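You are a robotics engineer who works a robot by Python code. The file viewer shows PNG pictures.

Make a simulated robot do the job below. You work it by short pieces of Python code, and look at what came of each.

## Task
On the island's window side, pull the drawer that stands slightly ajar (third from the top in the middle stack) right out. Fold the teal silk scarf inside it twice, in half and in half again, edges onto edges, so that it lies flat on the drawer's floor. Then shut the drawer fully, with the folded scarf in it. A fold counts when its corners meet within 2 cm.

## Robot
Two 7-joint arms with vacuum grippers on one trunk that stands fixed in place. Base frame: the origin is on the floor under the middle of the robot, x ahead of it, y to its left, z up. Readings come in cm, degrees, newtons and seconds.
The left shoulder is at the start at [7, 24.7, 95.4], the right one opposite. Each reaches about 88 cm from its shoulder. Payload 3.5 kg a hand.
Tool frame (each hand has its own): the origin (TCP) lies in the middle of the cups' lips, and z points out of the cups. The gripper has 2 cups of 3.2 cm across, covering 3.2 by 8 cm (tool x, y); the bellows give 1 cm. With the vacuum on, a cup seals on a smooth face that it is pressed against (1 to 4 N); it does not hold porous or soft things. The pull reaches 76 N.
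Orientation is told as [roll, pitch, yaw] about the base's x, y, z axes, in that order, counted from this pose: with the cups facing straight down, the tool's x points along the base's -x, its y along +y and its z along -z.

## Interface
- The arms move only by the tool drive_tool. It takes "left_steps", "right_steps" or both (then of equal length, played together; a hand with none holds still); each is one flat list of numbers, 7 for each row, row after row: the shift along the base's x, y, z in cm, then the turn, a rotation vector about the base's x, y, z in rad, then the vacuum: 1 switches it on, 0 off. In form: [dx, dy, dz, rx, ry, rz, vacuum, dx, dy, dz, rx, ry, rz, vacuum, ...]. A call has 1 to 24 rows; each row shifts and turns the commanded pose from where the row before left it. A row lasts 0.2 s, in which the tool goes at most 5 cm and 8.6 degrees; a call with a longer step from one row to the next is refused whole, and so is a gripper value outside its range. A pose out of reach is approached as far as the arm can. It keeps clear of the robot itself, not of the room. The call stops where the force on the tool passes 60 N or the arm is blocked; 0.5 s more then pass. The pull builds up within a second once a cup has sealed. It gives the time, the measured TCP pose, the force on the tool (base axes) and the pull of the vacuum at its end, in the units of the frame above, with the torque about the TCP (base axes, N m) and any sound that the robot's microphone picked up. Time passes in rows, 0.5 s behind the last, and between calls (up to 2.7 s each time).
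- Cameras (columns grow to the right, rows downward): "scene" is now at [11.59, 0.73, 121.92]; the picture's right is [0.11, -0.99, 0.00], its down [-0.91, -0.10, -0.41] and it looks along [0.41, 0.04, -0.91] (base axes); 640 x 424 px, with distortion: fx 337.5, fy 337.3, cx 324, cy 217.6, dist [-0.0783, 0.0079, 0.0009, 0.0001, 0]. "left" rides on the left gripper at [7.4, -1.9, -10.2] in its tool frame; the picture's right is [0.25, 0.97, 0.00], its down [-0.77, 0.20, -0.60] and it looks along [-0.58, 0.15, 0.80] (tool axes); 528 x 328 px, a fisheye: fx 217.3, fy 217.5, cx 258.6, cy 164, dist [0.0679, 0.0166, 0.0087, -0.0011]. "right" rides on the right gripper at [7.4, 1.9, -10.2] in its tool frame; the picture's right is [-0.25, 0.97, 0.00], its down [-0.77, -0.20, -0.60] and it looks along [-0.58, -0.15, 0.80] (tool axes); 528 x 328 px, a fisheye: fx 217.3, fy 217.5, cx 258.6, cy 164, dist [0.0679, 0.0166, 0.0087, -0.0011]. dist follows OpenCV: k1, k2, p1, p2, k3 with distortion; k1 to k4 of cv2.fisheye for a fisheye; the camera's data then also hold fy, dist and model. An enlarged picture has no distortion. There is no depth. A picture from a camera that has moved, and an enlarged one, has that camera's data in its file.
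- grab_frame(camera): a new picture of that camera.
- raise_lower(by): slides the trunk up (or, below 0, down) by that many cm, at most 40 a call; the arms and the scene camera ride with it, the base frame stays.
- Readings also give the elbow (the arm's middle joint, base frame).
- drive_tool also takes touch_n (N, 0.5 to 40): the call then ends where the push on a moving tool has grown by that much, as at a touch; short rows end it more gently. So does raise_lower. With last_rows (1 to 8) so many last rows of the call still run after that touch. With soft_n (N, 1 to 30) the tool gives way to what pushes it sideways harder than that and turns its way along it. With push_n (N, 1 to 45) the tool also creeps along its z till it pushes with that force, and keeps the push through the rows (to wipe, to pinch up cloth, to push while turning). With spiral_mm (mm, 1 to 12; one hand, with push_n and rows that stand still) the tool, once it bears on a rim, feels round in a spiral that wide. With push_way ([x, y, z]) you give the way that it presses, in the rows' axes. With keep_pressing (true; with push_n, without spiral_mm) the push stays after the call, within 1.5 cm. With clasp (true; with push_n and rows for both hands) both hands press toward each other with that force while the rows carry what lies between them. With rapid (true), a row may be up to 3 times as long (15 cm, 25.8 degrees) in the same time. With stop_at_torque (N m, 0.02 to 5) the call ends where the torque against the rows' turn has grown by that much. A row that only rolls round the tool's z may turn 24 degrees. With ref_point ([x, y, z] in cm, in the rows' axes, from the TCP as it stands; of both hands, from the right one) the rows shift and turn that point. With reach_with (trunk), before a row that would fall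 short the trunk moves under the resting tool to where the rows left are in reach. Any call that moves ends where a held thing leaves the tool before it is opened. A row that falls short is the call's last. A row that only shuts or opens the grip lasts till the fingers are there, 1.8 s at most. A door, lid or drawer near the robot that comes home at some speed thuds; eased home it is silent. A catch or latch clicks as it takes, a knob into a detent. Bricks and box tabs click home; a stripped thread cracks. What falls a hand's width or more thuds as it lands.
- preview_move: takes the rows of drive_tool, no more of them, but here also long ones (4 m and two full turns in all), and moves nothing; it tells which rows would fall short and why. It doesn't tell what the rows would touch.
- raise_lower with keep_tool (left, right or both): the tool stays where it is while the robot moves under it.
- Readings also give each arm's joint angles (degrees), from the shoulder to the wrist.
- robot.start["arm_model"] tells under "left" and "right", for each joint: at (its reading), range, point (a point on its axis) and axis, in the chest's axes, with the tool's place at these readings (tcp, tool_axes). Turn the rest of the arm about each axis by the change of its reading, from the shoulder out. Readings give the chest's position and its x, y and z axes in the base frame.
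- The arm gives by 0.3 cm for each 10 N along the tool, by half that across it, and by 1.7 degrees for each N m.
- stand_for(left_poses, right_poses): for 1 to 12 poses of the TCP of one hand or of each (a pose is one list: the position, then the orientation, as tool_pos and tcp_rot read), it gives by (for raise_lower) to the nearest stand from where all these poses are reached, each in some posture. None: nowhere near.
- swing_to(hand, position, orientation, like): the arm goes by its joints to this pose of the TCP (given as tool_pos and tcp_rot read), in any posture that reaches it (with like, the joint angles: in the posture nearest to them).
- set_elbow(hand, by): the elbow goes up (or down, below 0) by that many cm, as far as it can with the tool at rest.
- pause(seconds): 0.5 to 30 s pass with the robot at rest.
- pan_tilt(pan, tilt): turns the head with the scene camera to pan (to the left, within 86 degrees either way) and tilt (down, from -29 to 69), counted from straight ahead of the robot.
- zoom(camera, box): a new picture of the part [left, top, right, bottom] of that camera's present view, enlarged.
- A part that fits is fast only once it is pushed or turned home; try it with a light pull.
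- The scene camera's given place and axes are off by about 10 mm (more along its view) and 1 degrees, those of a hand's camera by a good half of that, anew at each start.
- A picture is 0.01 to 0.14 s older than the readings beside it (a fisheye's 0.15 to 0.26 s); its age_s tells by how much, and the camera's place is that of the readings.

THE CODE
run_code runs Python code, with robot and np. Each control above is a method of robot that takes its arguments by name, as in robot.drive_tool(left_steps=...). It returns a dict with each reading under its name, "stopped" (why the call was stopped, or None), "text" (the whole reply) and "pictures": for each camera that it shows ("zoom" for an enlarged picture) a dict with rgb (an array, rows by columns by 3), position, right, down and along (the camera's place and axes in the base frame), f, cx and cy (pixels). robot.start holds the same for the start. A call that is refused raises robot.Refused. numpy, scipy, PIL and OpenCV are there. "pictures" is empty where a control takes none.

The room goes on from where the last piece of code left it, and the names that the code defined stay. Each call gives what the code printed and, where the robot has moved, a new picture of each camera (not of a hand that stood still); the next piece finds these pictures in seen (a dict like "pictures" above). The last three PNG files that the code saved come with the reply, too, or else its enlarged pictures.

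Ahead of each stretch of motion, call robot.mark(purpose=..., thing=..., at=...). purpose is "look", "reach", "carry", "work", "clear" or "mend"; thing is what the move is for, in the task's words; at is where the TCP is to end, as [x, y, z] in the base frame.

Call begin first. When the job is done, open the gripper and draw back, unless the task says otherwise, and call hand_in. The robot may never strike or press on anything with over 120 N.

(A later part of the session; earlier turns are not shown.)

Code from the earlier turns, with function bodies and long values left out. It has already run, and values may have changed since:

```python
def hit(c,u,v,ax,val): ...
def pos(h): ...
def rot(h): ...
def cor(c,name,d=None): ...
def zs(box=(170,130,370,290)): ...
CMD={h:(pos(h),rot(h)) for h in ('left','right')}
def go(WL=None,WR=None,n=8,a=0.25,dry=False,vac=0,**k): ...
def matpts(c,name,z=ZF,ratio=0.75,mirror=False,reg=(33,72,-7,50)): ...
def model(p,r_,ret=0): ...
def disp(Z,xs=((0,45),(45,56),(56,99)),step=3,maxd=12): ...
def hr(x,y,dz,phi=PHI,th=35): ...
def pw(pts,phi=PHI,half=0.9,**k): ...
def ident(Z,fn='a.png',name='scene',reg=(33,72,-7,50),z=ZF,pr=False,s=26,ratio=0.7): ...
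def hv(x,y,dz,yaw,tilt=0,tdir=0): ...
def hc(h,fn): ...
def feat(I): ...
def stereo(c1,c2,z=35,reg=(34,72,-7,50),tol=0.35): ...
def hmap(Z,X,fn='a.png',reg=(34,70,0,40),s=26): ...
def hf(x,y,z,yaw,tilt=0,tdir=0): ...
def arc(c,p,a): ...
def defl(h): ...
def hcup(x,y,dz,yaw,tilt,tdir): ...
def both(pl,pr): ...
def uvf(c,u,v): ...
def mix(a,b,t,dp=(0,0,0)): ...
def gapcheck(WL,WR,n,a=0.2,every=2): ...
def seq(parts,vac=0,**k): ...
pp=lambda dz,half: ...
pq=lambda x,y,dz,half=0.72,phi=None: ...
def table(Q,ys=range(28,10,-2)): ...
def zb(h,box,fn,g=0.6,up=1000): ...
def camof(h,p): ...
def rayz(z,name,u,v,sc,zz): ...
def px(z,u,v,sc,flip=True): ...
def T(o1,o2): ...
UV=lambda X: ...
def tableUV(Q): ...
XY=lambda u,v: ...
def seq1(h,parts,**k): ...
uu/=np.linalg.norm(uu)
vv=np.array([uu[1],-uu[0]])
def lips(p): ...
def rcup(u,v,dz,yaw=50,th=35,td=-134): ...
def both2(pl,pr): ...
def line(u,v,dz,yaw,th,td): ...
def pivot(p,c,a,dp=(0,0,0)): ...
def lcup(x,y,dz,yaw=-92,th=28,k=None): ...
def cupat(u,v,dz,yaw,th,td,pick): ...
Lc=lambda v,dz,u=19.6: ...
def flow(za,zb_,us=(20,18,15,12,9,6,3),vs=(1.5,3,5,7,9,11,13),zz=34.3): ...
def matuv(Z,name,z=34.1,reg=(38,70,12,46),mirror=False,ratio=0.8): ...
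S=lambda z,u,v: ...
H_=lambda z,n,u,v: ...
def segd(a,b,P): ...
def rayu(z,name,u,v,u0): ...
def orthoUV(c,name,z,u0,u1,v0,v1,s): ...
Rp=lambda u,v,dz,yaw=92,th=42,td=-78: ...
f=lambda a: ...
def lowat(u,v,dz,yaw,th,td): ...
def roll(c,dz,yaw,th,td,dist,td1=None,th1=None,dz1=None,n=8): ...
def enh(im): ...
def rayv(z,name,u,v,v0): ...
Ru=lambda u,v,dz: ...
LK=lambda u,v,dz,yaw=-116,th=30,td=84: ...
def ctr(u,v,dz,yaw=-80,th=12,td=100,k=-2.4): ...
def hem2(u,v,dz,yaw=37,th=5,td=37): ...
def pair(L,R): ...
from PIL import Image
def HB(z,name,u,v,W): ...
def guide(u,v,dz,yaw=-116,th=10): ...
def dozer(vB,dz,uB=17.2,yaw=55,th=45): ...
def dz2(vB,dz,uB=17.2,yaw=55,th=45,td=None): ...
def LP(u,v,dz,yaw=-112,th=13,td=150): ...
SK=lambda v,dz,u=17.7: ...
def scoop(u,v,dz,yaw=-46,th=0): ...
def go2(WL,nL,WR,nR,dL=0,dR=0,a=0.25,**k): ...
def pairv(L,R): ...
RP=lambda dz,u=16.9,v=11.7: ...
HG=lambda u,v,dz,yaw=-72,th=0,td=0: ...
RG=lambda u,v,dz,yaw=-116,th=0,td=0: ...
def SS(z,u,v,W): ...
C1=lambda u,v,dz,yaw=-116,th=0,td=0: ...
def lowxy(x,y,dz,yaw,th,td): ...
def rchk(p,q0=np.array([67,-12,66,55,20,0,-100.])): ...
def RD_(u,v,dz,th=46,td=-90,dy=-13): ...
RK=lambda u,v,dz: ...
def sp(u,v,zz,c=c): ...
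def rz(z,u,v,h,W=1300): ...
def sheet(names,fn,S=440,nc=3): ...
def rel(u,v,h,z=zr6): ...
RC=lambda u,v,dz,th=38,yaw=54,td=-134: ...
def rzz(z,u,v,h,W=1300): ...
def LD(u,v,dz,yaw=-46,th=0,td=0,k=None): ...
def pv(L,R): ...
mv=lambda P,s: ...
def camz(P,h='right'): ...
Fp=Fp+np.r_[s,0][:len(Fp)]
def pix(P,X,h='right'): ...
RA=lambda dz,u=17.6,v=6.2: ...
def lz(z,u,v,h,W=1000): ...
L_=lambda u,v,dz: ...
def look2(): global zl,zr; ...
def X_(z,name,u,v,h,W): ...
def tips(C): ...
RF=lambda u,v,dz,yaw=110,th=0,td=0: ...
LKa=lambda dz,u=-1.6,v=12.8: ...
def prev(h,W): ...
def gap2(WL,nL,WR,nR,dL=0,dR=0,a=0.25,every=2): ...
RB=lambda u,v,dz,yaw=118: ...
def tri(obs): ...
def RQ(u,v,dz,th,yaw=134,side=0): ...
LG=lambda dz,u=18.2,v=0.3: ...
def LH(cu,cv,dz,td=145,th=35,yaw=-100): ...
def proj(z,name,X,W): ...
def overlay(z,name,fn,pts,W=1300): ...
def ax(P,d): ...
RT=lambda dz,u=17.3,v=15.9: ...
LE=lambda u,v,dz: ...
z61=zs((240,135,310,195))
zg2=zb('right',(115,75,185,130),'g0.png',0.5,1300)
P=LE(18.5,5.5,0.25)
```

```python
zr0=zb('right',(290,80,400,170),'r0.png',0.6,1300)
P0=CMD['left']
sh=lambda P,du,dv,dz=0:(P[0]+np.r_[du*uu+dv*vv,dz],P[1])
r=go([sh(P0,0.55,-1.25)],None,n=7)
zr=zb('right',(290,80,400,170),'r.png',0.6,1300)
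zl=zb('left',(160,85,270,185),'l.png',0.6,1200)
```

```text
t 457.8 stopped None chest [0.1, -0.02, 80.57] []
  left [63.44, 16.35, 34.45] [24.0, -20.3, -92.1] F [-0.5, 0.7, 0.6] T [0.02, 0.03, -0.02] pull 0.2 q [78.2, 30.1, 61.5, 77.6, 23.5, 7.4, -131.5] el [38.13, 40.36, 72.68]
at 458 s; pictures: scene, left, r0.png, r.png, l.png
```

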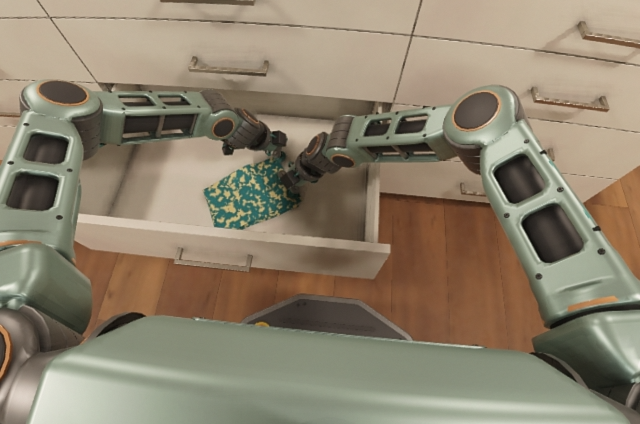

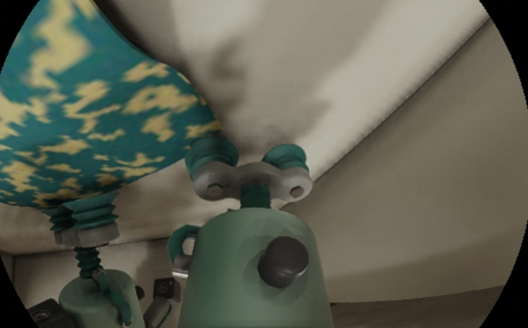

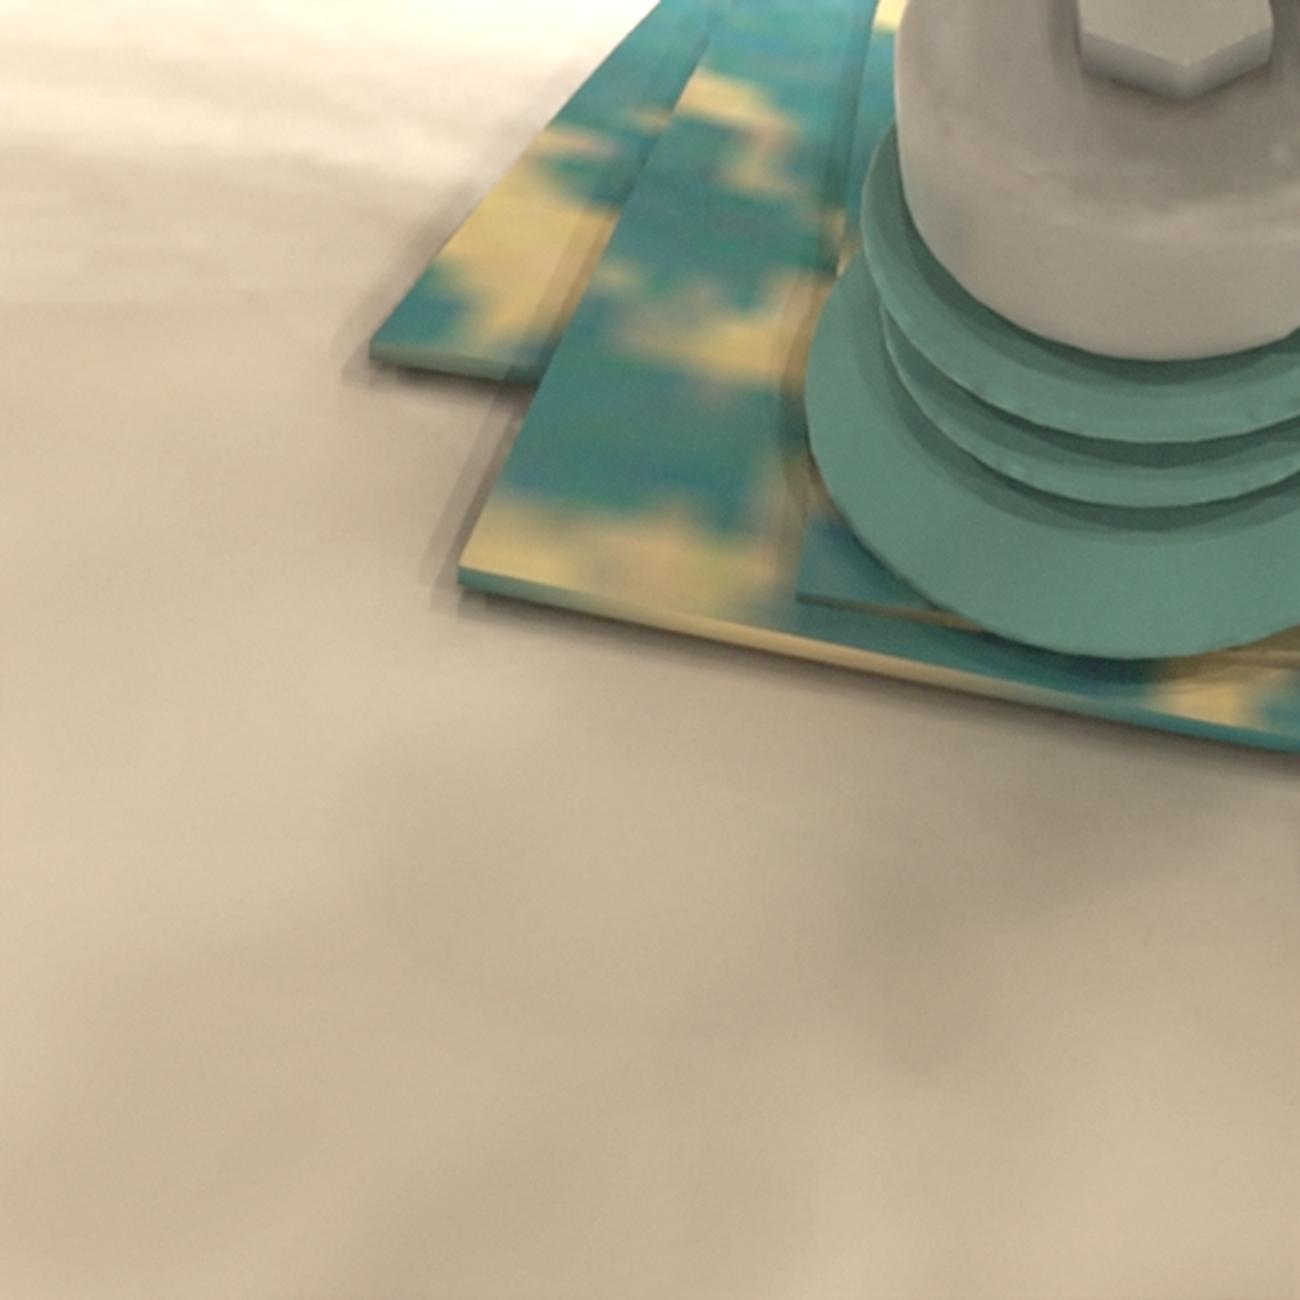

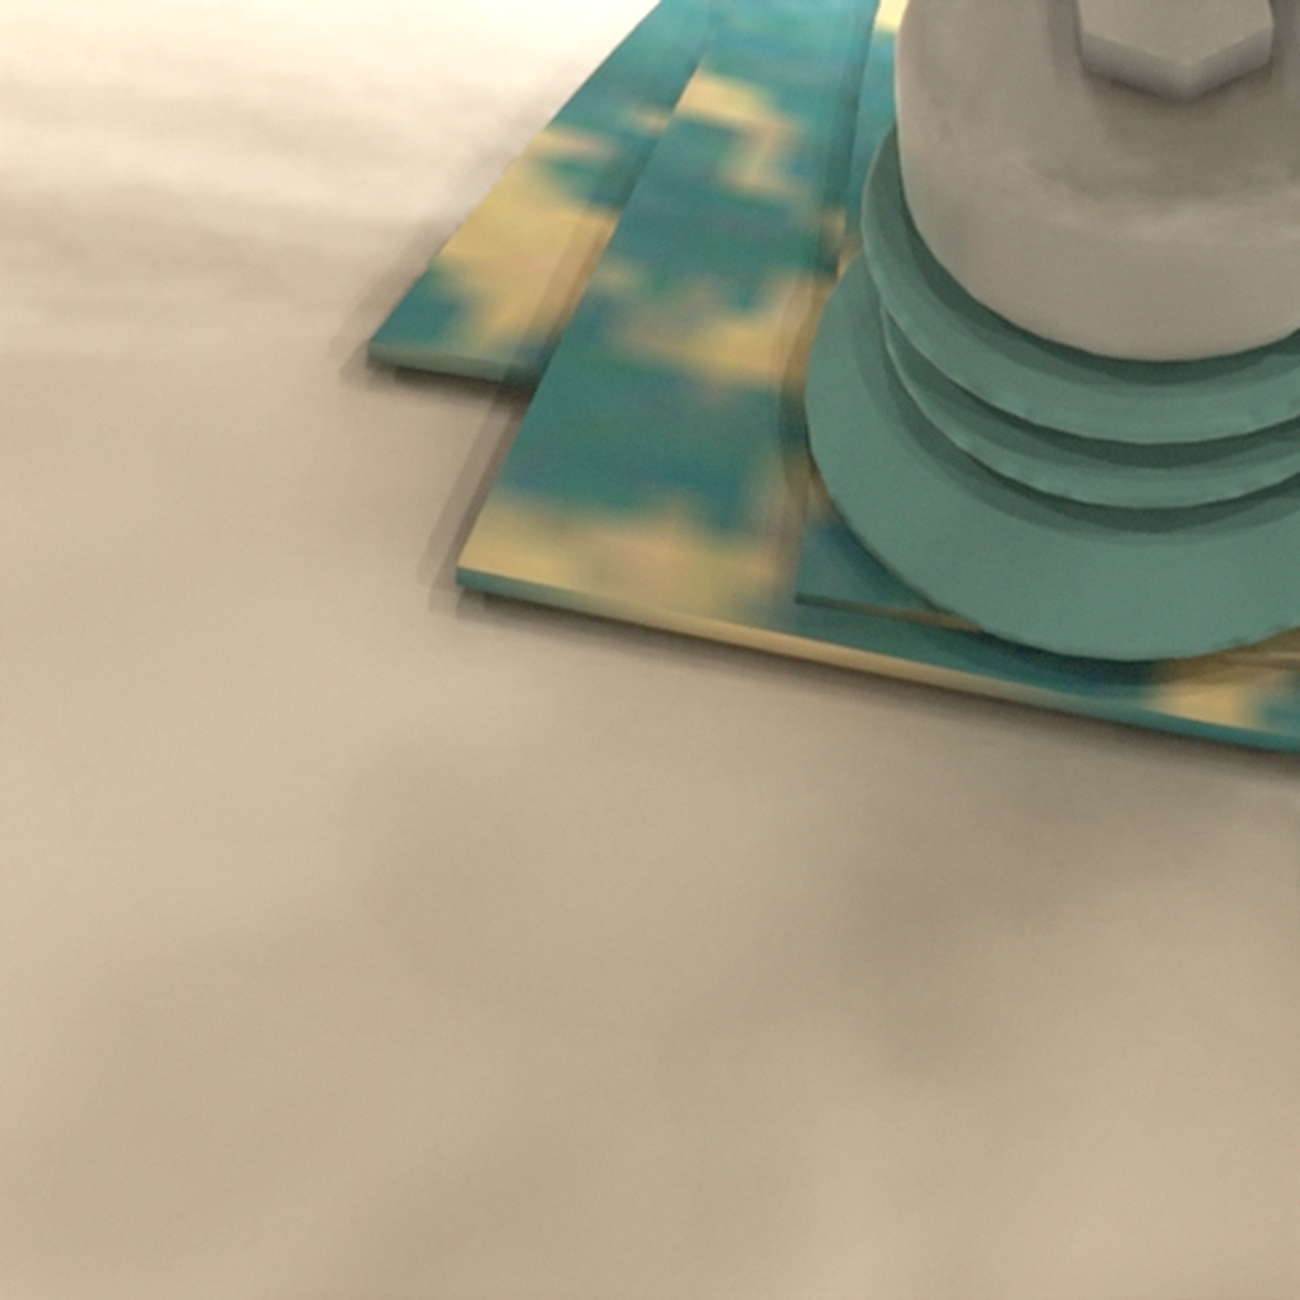

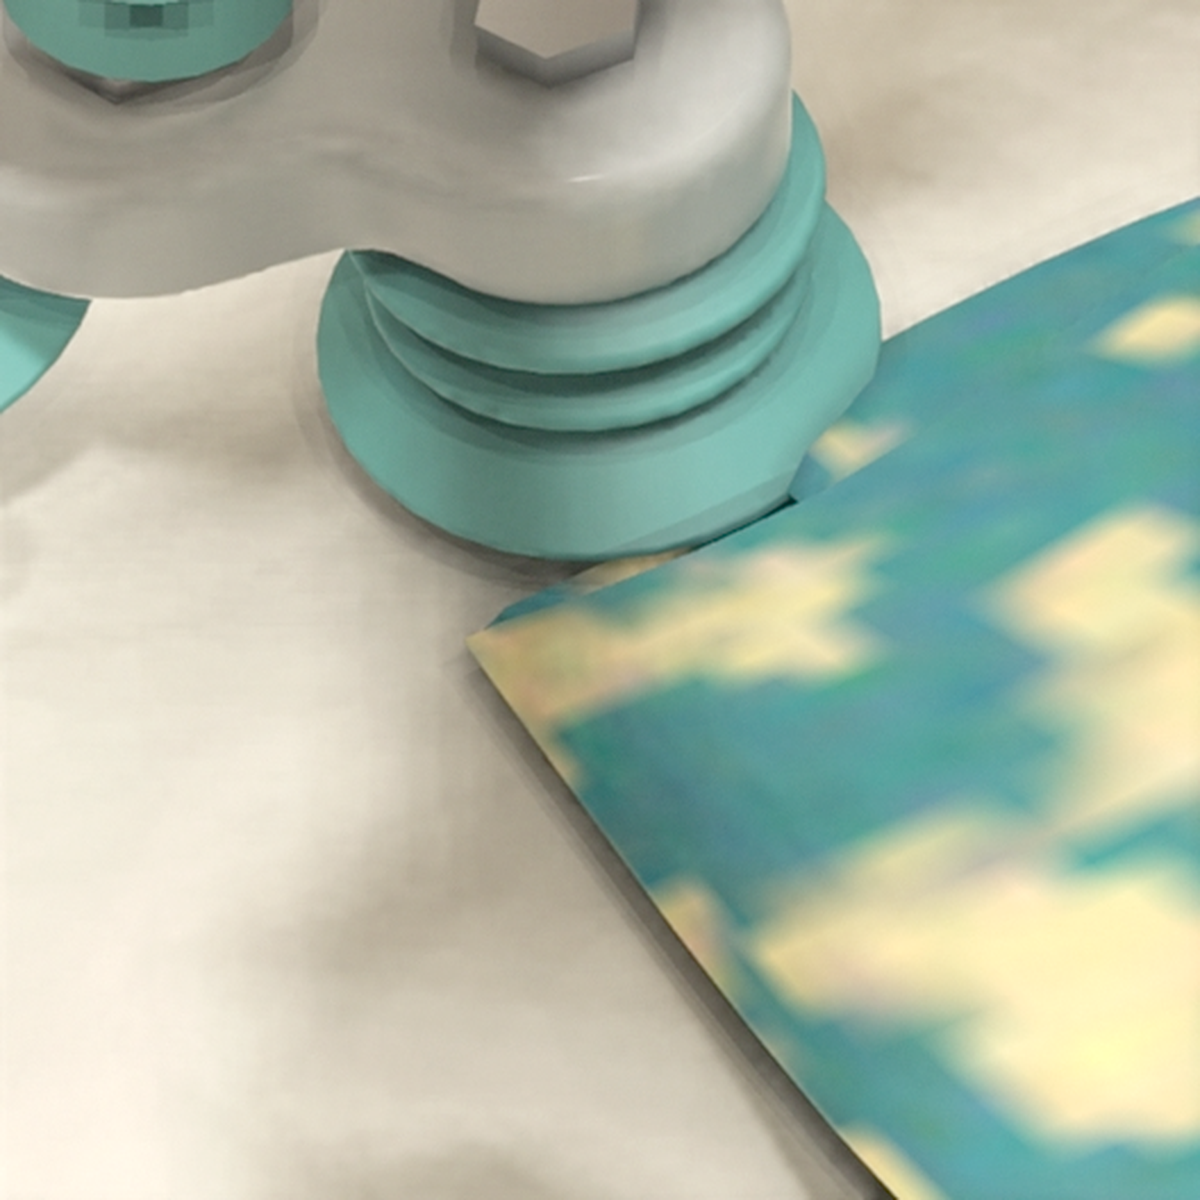

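```python
P1=CMD['left']
W=[sh(P1,0.1,0.0,0.55),sh(P1,0.9,0.1,0.85),sh(P1,1.3,0.1,1.6),sh(P1,0.8,0.0,3.4)]
gapcheck(W,[CMD['right']],8,every=4)
robot.mark(purpose='clear',thing='teal silk scarf',at=list(W[-1][0]))
r=go(W,None,n=8)
zg=zb('right',(85,50,235,170),'g.png',0.5,1300)
z62=zs((190,120,330,235)); Image.fromarray(z62['rgb']).resize((1200,int(1200*z62['rgb'].shape[0]/z62['rgb'].shape[1]))).save('s.png')
```

```text
4 [64.5 15.4 36. ] [52.1 14.  34.7] gap 4.8 (3.7, 'h2', 14) (5.4, 'wallR', 14) err 0.0 0.0
8 [64.2 15.8 38. ] [52.1 14.  34.7] gap 5.3 (3.2, 'h2', 15) (5.4, 'wallR', 14) err 0.0 0.0
every row is in reach
t 459.6 stopped None chest [0.1, -0.02, 80.57] []
  left [64.0, 15.81, 37.93] [24.0, -20.3, -92.1] F [-0.5, -0.7, 0.8] T [-0.04, 0.01, 0.03] pull 0.0 q [82.4, 30.6, 61.7, 80.9, 26.6, 7.3, -128.8] el [38.72, 40.41, 74.84]
at 460 s; pictures: scene, left, g.png, s.png
```

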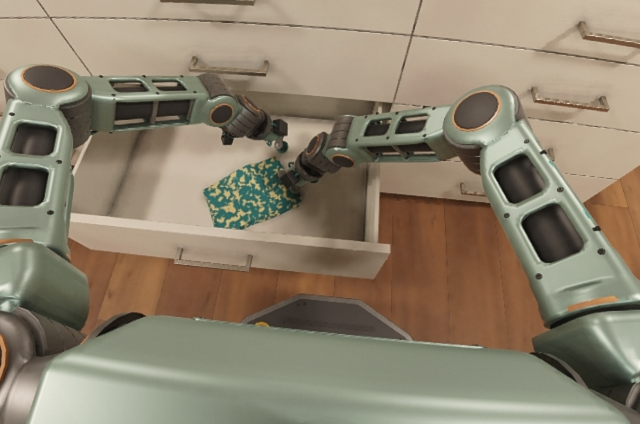

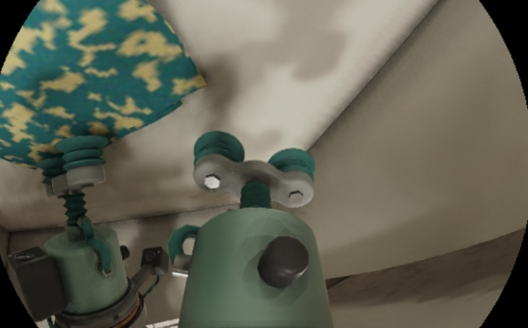

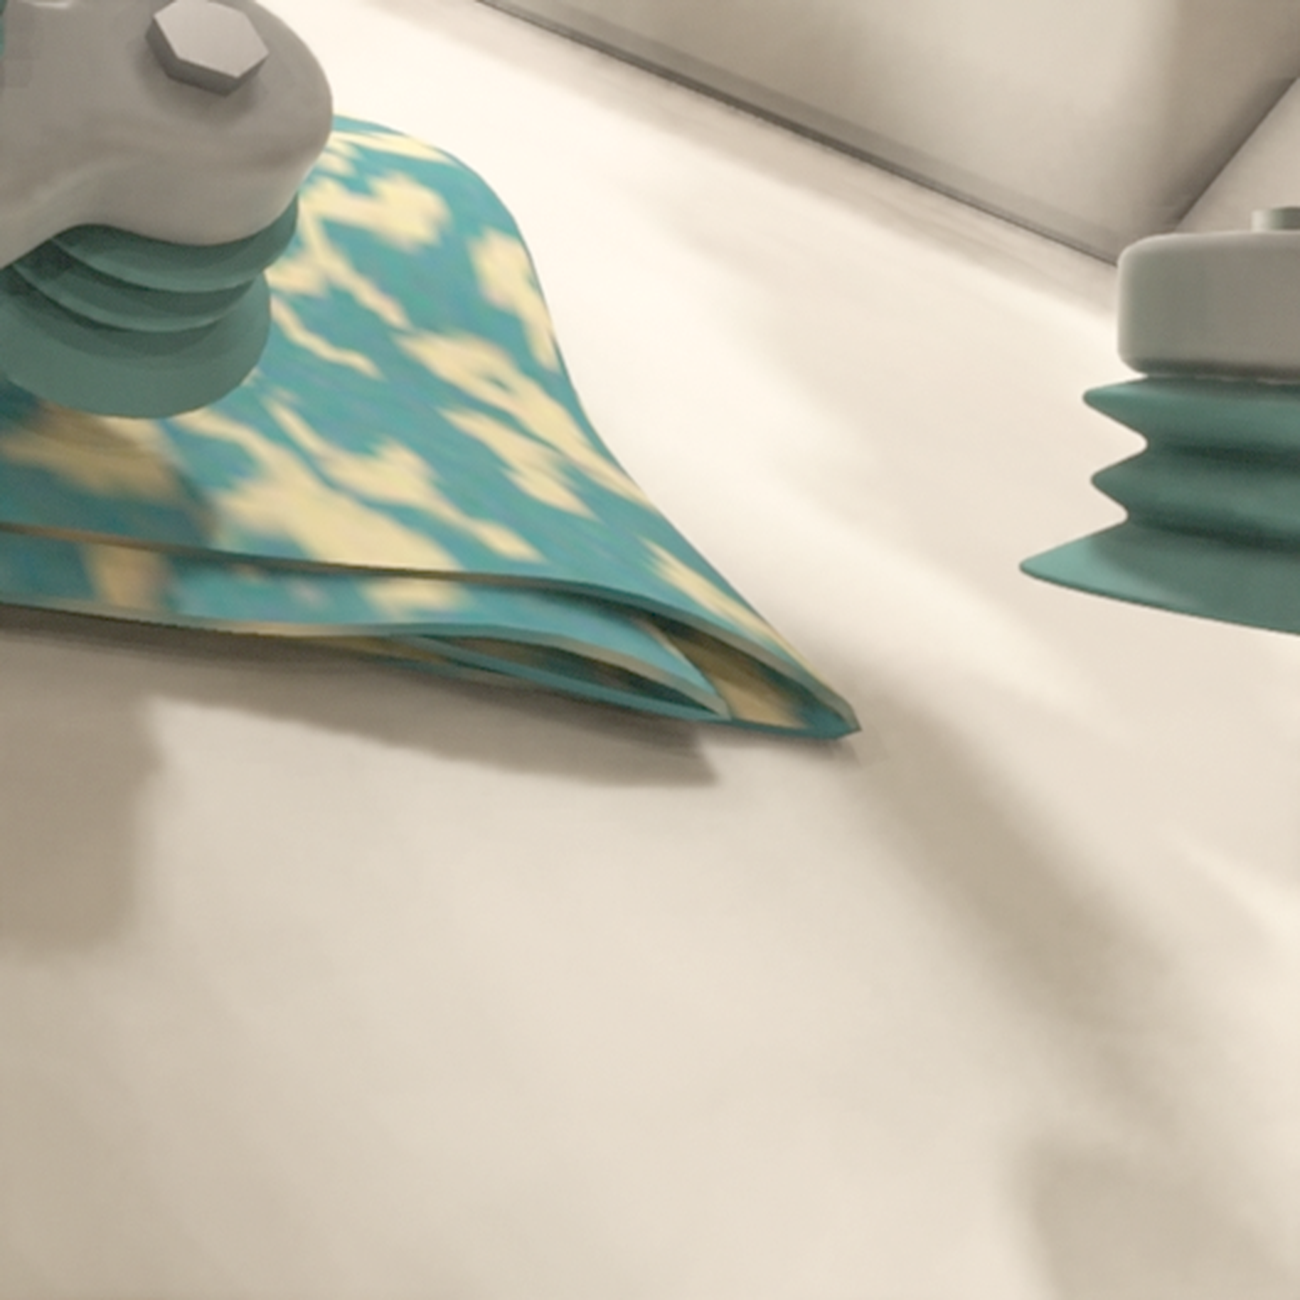

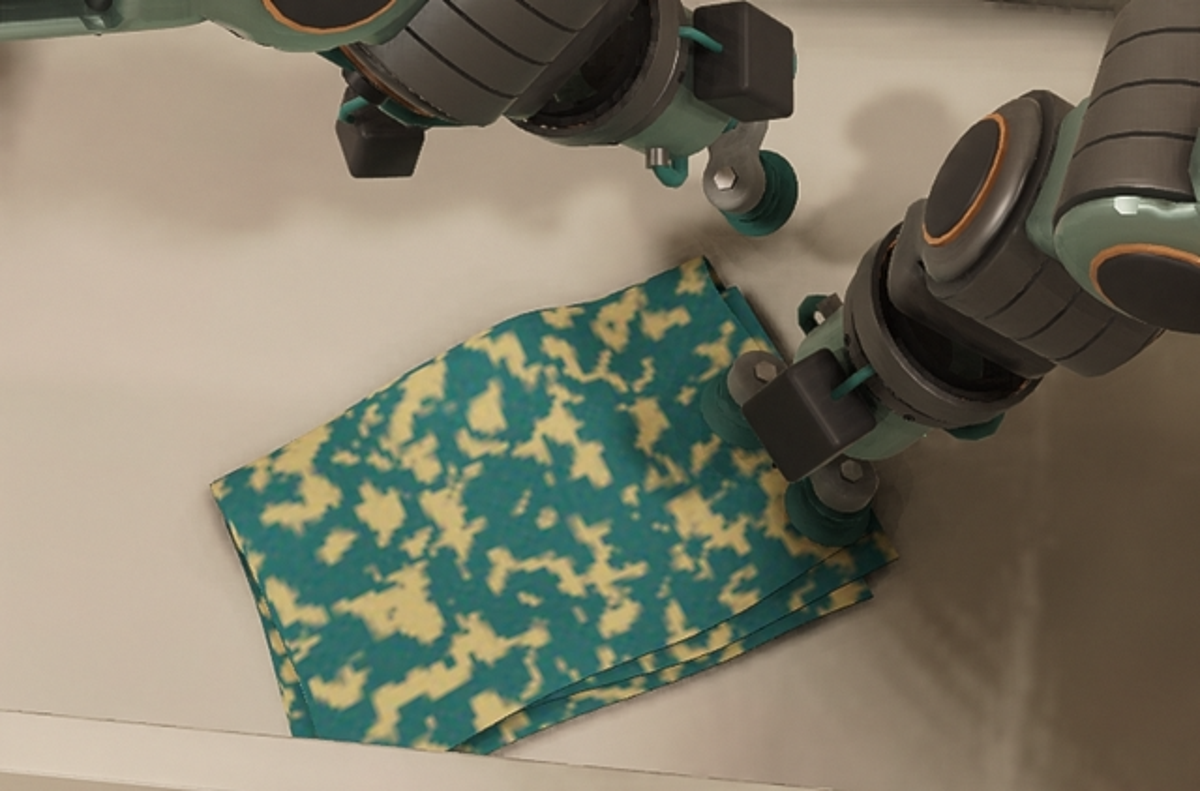

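```python
zl=zb('left',(20,0,240,200),'l.png',0.6,1200)
def sz(z,x,y,h,W=1200):
    d=np.array(z['along'])*z['f']+np.array(z['right'])*(x*z['rgb'].shape[1]/W-z['cx'])+np.array(z['down'])*(y*z['rgb'].shape[1]/W-z['cy']); p=np.array(z['position']); return p+d*(33.3+h-p[2])/d[2]
```

```text
at 460 s; pictures: l.png
```

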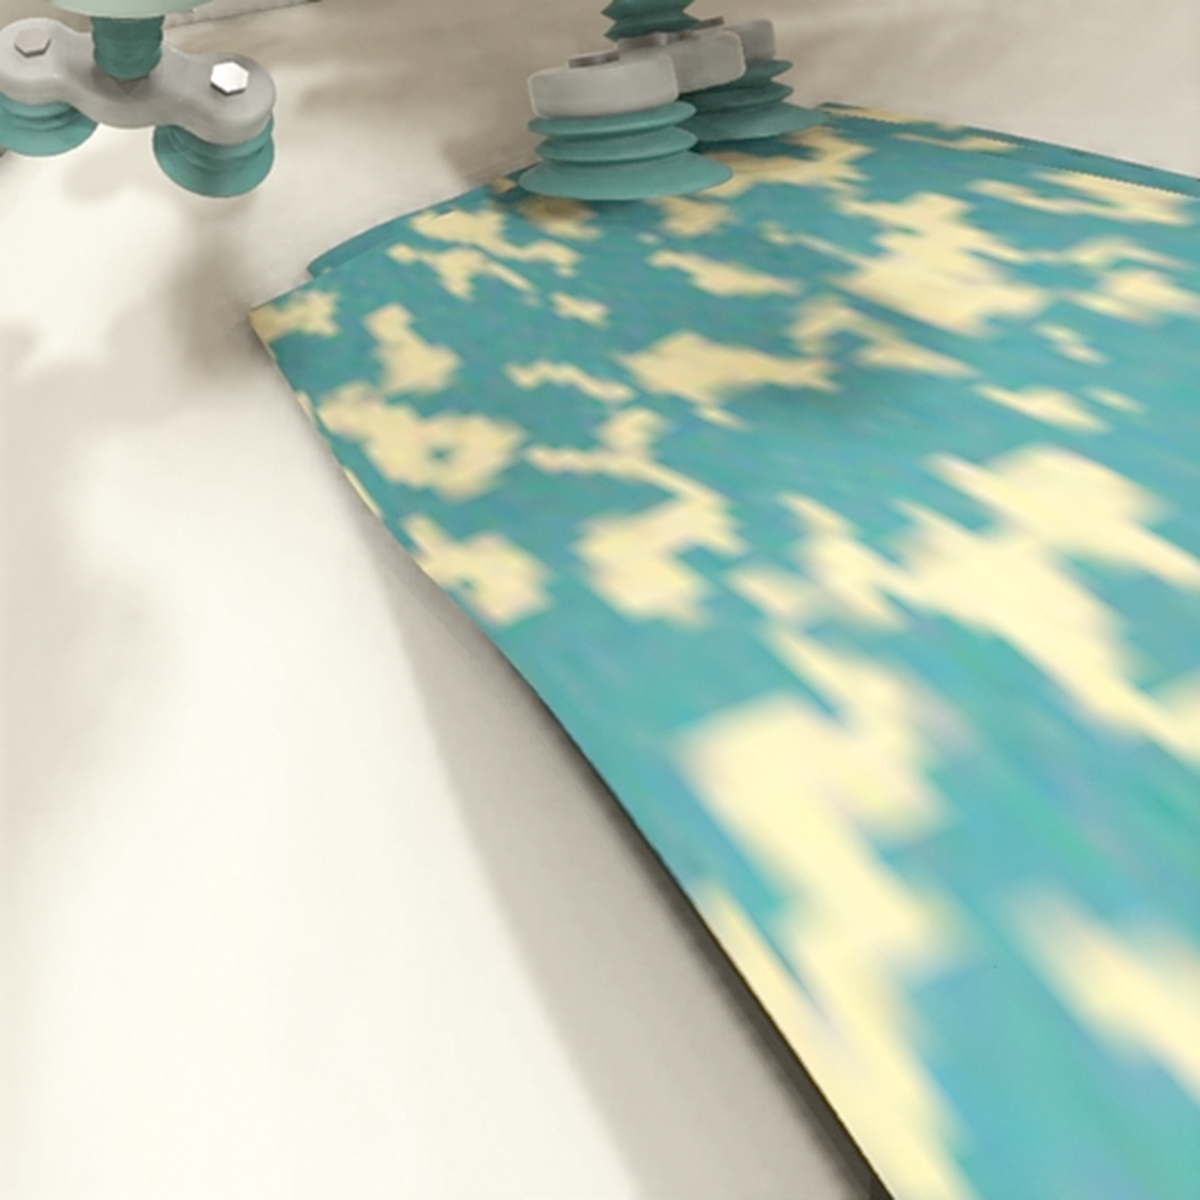

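```python
def sz(z,x,y,h,W=1200):
    s=W/z['rgb'].shape[1]; X=hit(cor(z,'scene'),(x+.5)/s-.5,(y+.5)/s-.5,2,33.3+h); return np.round([(X[:2]-Fp[:2])@uu,(X[:2]-Fp[:2])@vv],2).tolist()
print('F',sz(z62,210,485,0.3),'G',sz(z62,705,256,0.3),'BRtip',sz(z62,899,558,0.3),'BLtip',sz(z62,873,597,0.15))
print('Kup edge',[sz(z62,x,y,0.7) for x,y in ((270,600),(295,680),(316,735))],'Klow edge',[sz(z62,x,y,0.2) for x,y in ((255,600),(280,690),(291,737))])
print('TR hem',[sz(z62,x,y,0.7) for x,y in ((450,748),(540,700),(640,660))],'BL hem',[sz(z62,x,y,0.15) for x,y in ((490,752),(560,722),(650,692),(760,642))])
for nm,L in (('flat',C1(-1.8,12.4,0.1,-114)),('flat end',C1(-3.2,12.2,0.1,-114)),('lean',C1(-3.2,12.2,0.1,-114,12,60)),('lean2',lowat(-3.0,12.4,0.1,-100,20,80))):
    print(nm,L[0].round(1),[UV(l) for l in lips(L)],end=' '); pair(L,RB(14.9,19.2,-1.0))
```

```text
F [-1.05, 0.12] G [19.23, 3.05] BRtip [17.33, 18.24] BLtip [15.66, 18.87]
Kup edge [[-1.72, 5.84], [-2.63, 9.12], [-3.14, 11.41]] Klow edge [[-2.15, 5.2], [-3.26, 8.85], [-3.88, 10.67]]
TR hem [[0.3, 14.72], [3.8, 15.11], [7.47, 16.0]] BL hem [[1.36, 15.45], [3.94, 16.0], [7.12, 17.01], [11.36, 17.82]]
flat [42.  25.8 33.5] [array([2. , 9.1, 0.2]), array([-2.4, 10.9,  0.2])] gap 6.3 (11, 11) L (3.1, 'front', 17) [  89.   36.   46.  108.   47.   13. -137.] 0.0 R (5.3, 'front', 16) [  85.  -19.   46.   72.   48.   -8. -112.] 0.0
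flat end [41.1 26.9 33.5] [array([0.6, 8.9, 0.2]), array([-3.8, 10.7,  0.2])] gap 7.6 (11, 11) L (2.3, 'front', 17) [  89.   38.   45.  109.   46.   14. -138.] 0.0 R (5.3, 'front', 16) [  85.  -19.   46.   72.   48.   -8. -112.] 0.0
lean [41.1 26.9 33.9] [array([0.8, 8.9, 0.2]), array([-3.7, 10.7,  0.3])] gap 9.0 (11, 11) L (3.3, 'front', 1) [  89.   44.   47.  105.   42.    1. -147.] 0.0 R (5.3, 'front', 16) [  85.  -19.   46.   72.   48.   -8. -112.] 0.0
lean2 [36.3 26.5 34. ] [array([-3. , 12.4,  0.2]), array([-6.9, 15.2,  0.2])] gap 11.0 (11, 11) L (-1.4, 'front', 1) [  84.   55.   49.  114.   35.    5. -141.] 0.0 R (5.3, 'front', 16) [  85.  -19.   46.   72.   48.   -8. -112.] 0.0
at 460 s; pictures: none, as the robot has not moved
```

```python
LK=lambda u,v,dz: C1(u,v,dz,-114)
WL=[C1(11.0,4.5,4.5,-100,22,140),C1(1.5,10.5,3.6,-111,5,140),LK(-2.2,12.6,1.8)]
WR=[RT(0.3),RT(1.6),RB(15.3,18.6,2.8,122),RB(14.8,19.25,1.5)]
gap2(WL,16,WR,11,0,5,every=2)
```

```text
2 [63.5 16.8 38.3] [52.1 14.  34.7] gap 4.9 (3.6, 'h2', 16) (5.4, 'wallR', 14) lip 3.3 -0.5 err 0.0 0.0
4 [61.2 19.5 38.9] [52.1 14.  34.7] gap 4.6 (4.9, 'h2', 16) (5.4, 'wallR', 14) lip 4.0 -0.5 err 0.0 0.0
6 [57.8 22.1 39.3] [52.1 13.6 35. ] gap 5.9 (7.0, 'h2', 17) (5.2, 'wallR', 15) lip 4.5 -0.1 err 0.0 0.0
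8 [54.  23.4 39.1] [52.  13.2 36.9] gap 6.4 (9.5, 'h2', 17) (6.2, 'wallR', 9) lip 4.6 1.7 err 0.0 0.0
10 [49.6 24.1 38.3] [50.3 11.7 36.8] gap 6.0 (9.0, 'front', 17) (5.8, 'wallR', 9) lip 4.3 2.3 err 0.0 0.0
12 [45.3 24.9 37.2] [47.7  9.8 36.6] gap 6.1 (6.2, 'front', 17) (5.7, 'wallR', 9) lip 3.6 2.9 err 0.0 0.0
14 [42.5 25.7 35.8] [45.1  8.8 36.2] gap 6.4 (3.9, 'front', 17) (5.7, 'wallR', 9) lip 2.4 2.9 err 0.0 0.0
16 [41.5 25.9 35.2] [44.2  8.9 34.9] gap 6.4 (3.1, 'front', 17) (5.6, 'front', 17) lip 1.9 1.6 err 0.0 0.0
every row is in reach
at 460 s; pictures: scene
```

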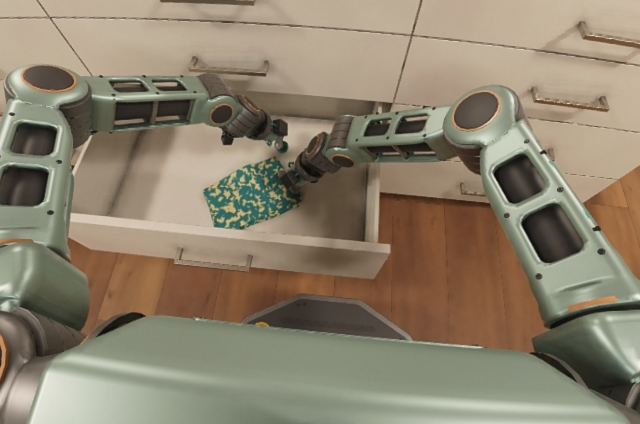

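```python
robot.mark(purpose='reach',thing='teal silk scarf',at=list(WL[-1][0]))
r=go2(WL,16,WR,11,0,5)
zr=zb('right',(115,80,245,210),'r.png',0.6,1300)
zk=zb('left',(160,70,290,200),'k.png',0.6,1200)
print(UV(pos('right')+rot('right').apply([0,-2.4,0])),UV(pos('left')+rot('left').apply([0,-2.4,0])))
```

```text
t 463.1 stopped None chest [0.04, 0.05, 80.35] []
  left [41.43, 25.84, 34.95] [0.2, -0.1, -113.9] F [-0.8, 0.0, -0.7] T [0.04, 0.04, 0.0] pull 0.1 q [90.2, 38.3, 47.6, 111.1, 49.5, 13.8, -136.4] el [36.54, 44.83, 78.46]
  right [44.02, 8.82, 34.74] [-0.2, -0.4, 117.9] F [-0.1, -0.1, -0.4] T [-0.01, -0.02, 0.05] pull 0.0 q [88.9, -18.1, 47.9, 76.2, 48.4, -8.1, -110.2] el [40.52, -11.47, 77.86]
[14.7 19.5  1.4] [-2.2 12.7  1.6]
at 463 s; pictures: scene, right, left, r.png, k.png
```

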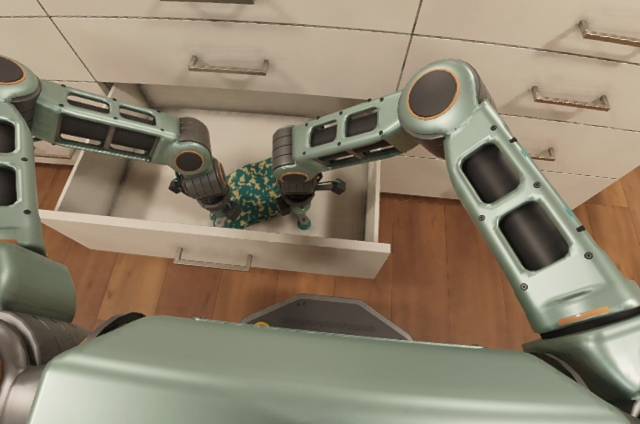

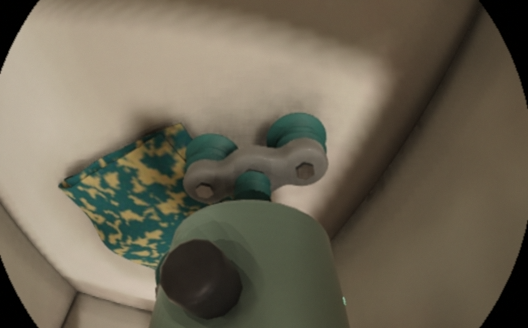

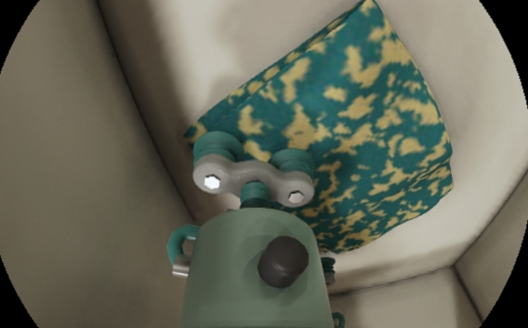

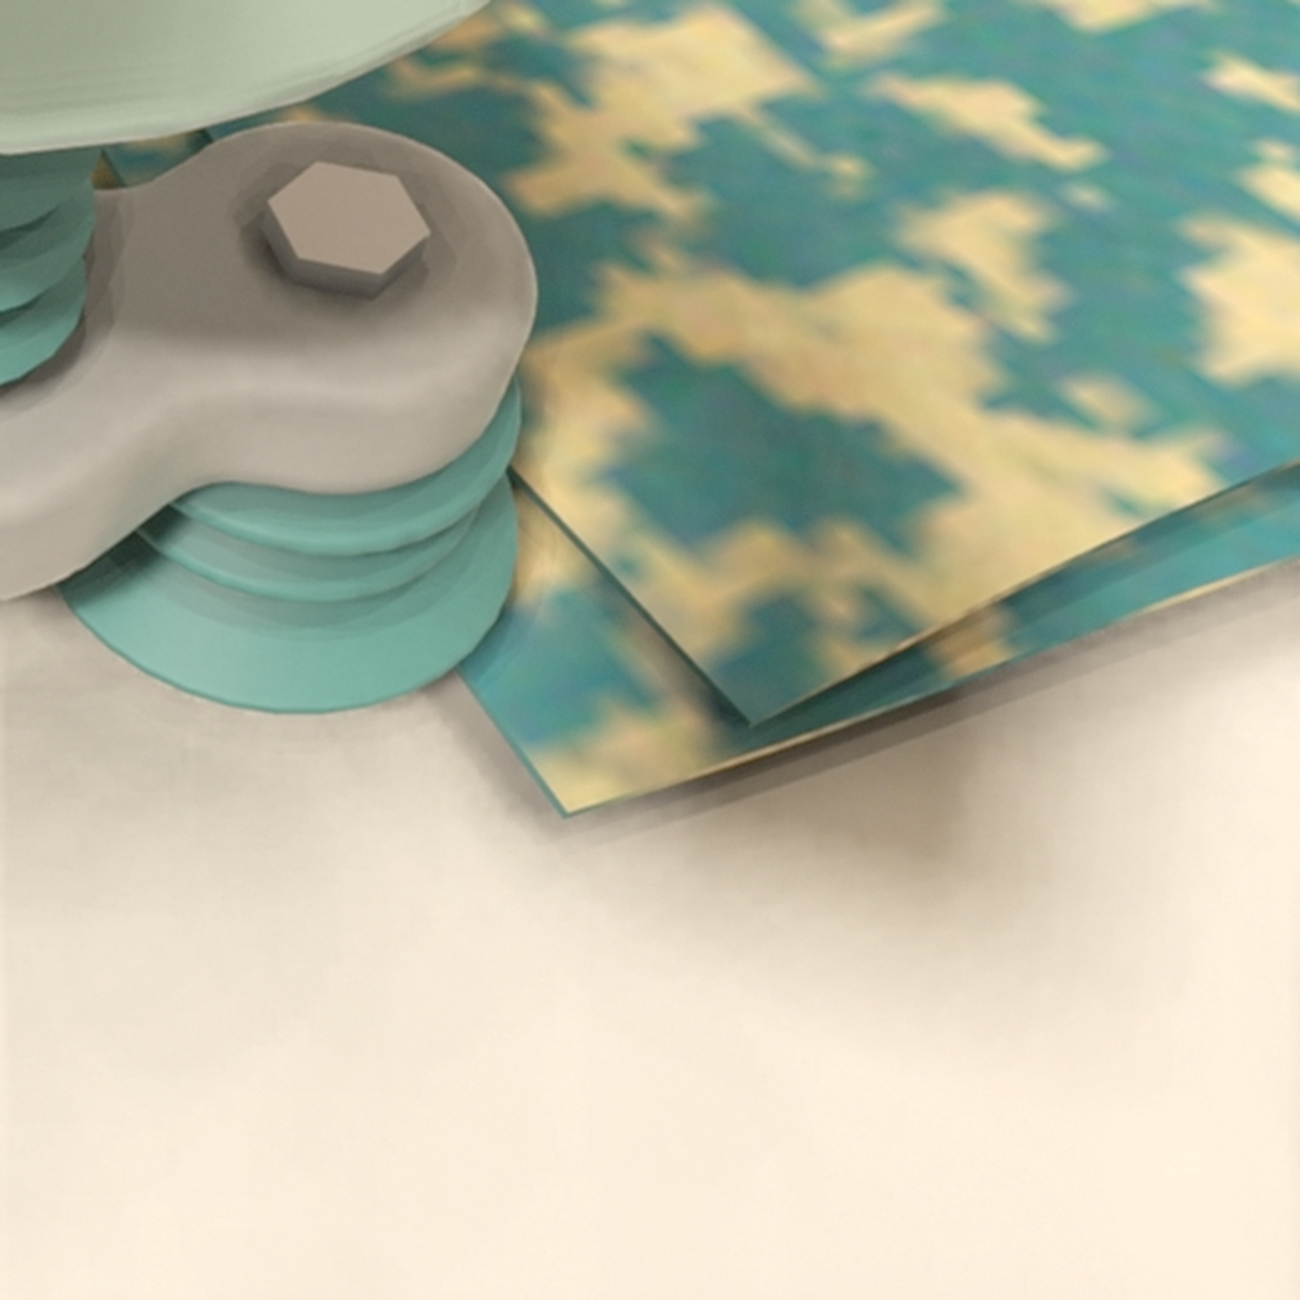

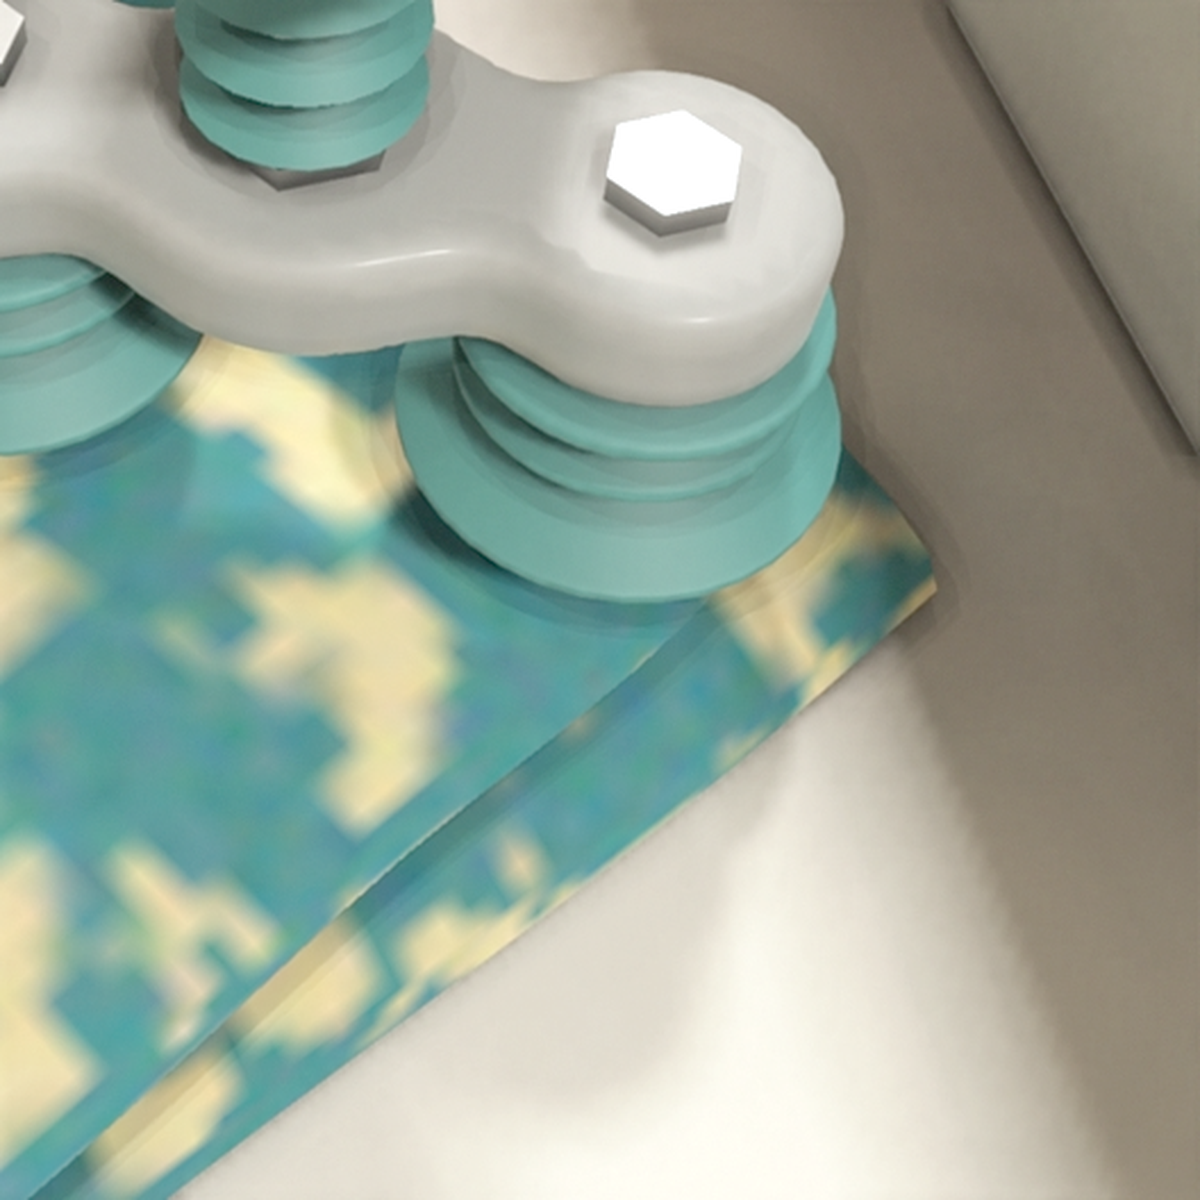

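```python
z0=zs((190,120,330,235))
zr=zb('right',(115,80,245,210),'zr.png',1.0,1300)
zk=zb('left',(160,70,290,200),'zk.png',1.0,1200)
```

```text
at 463 s; pictures: zr.png, zk.png
```

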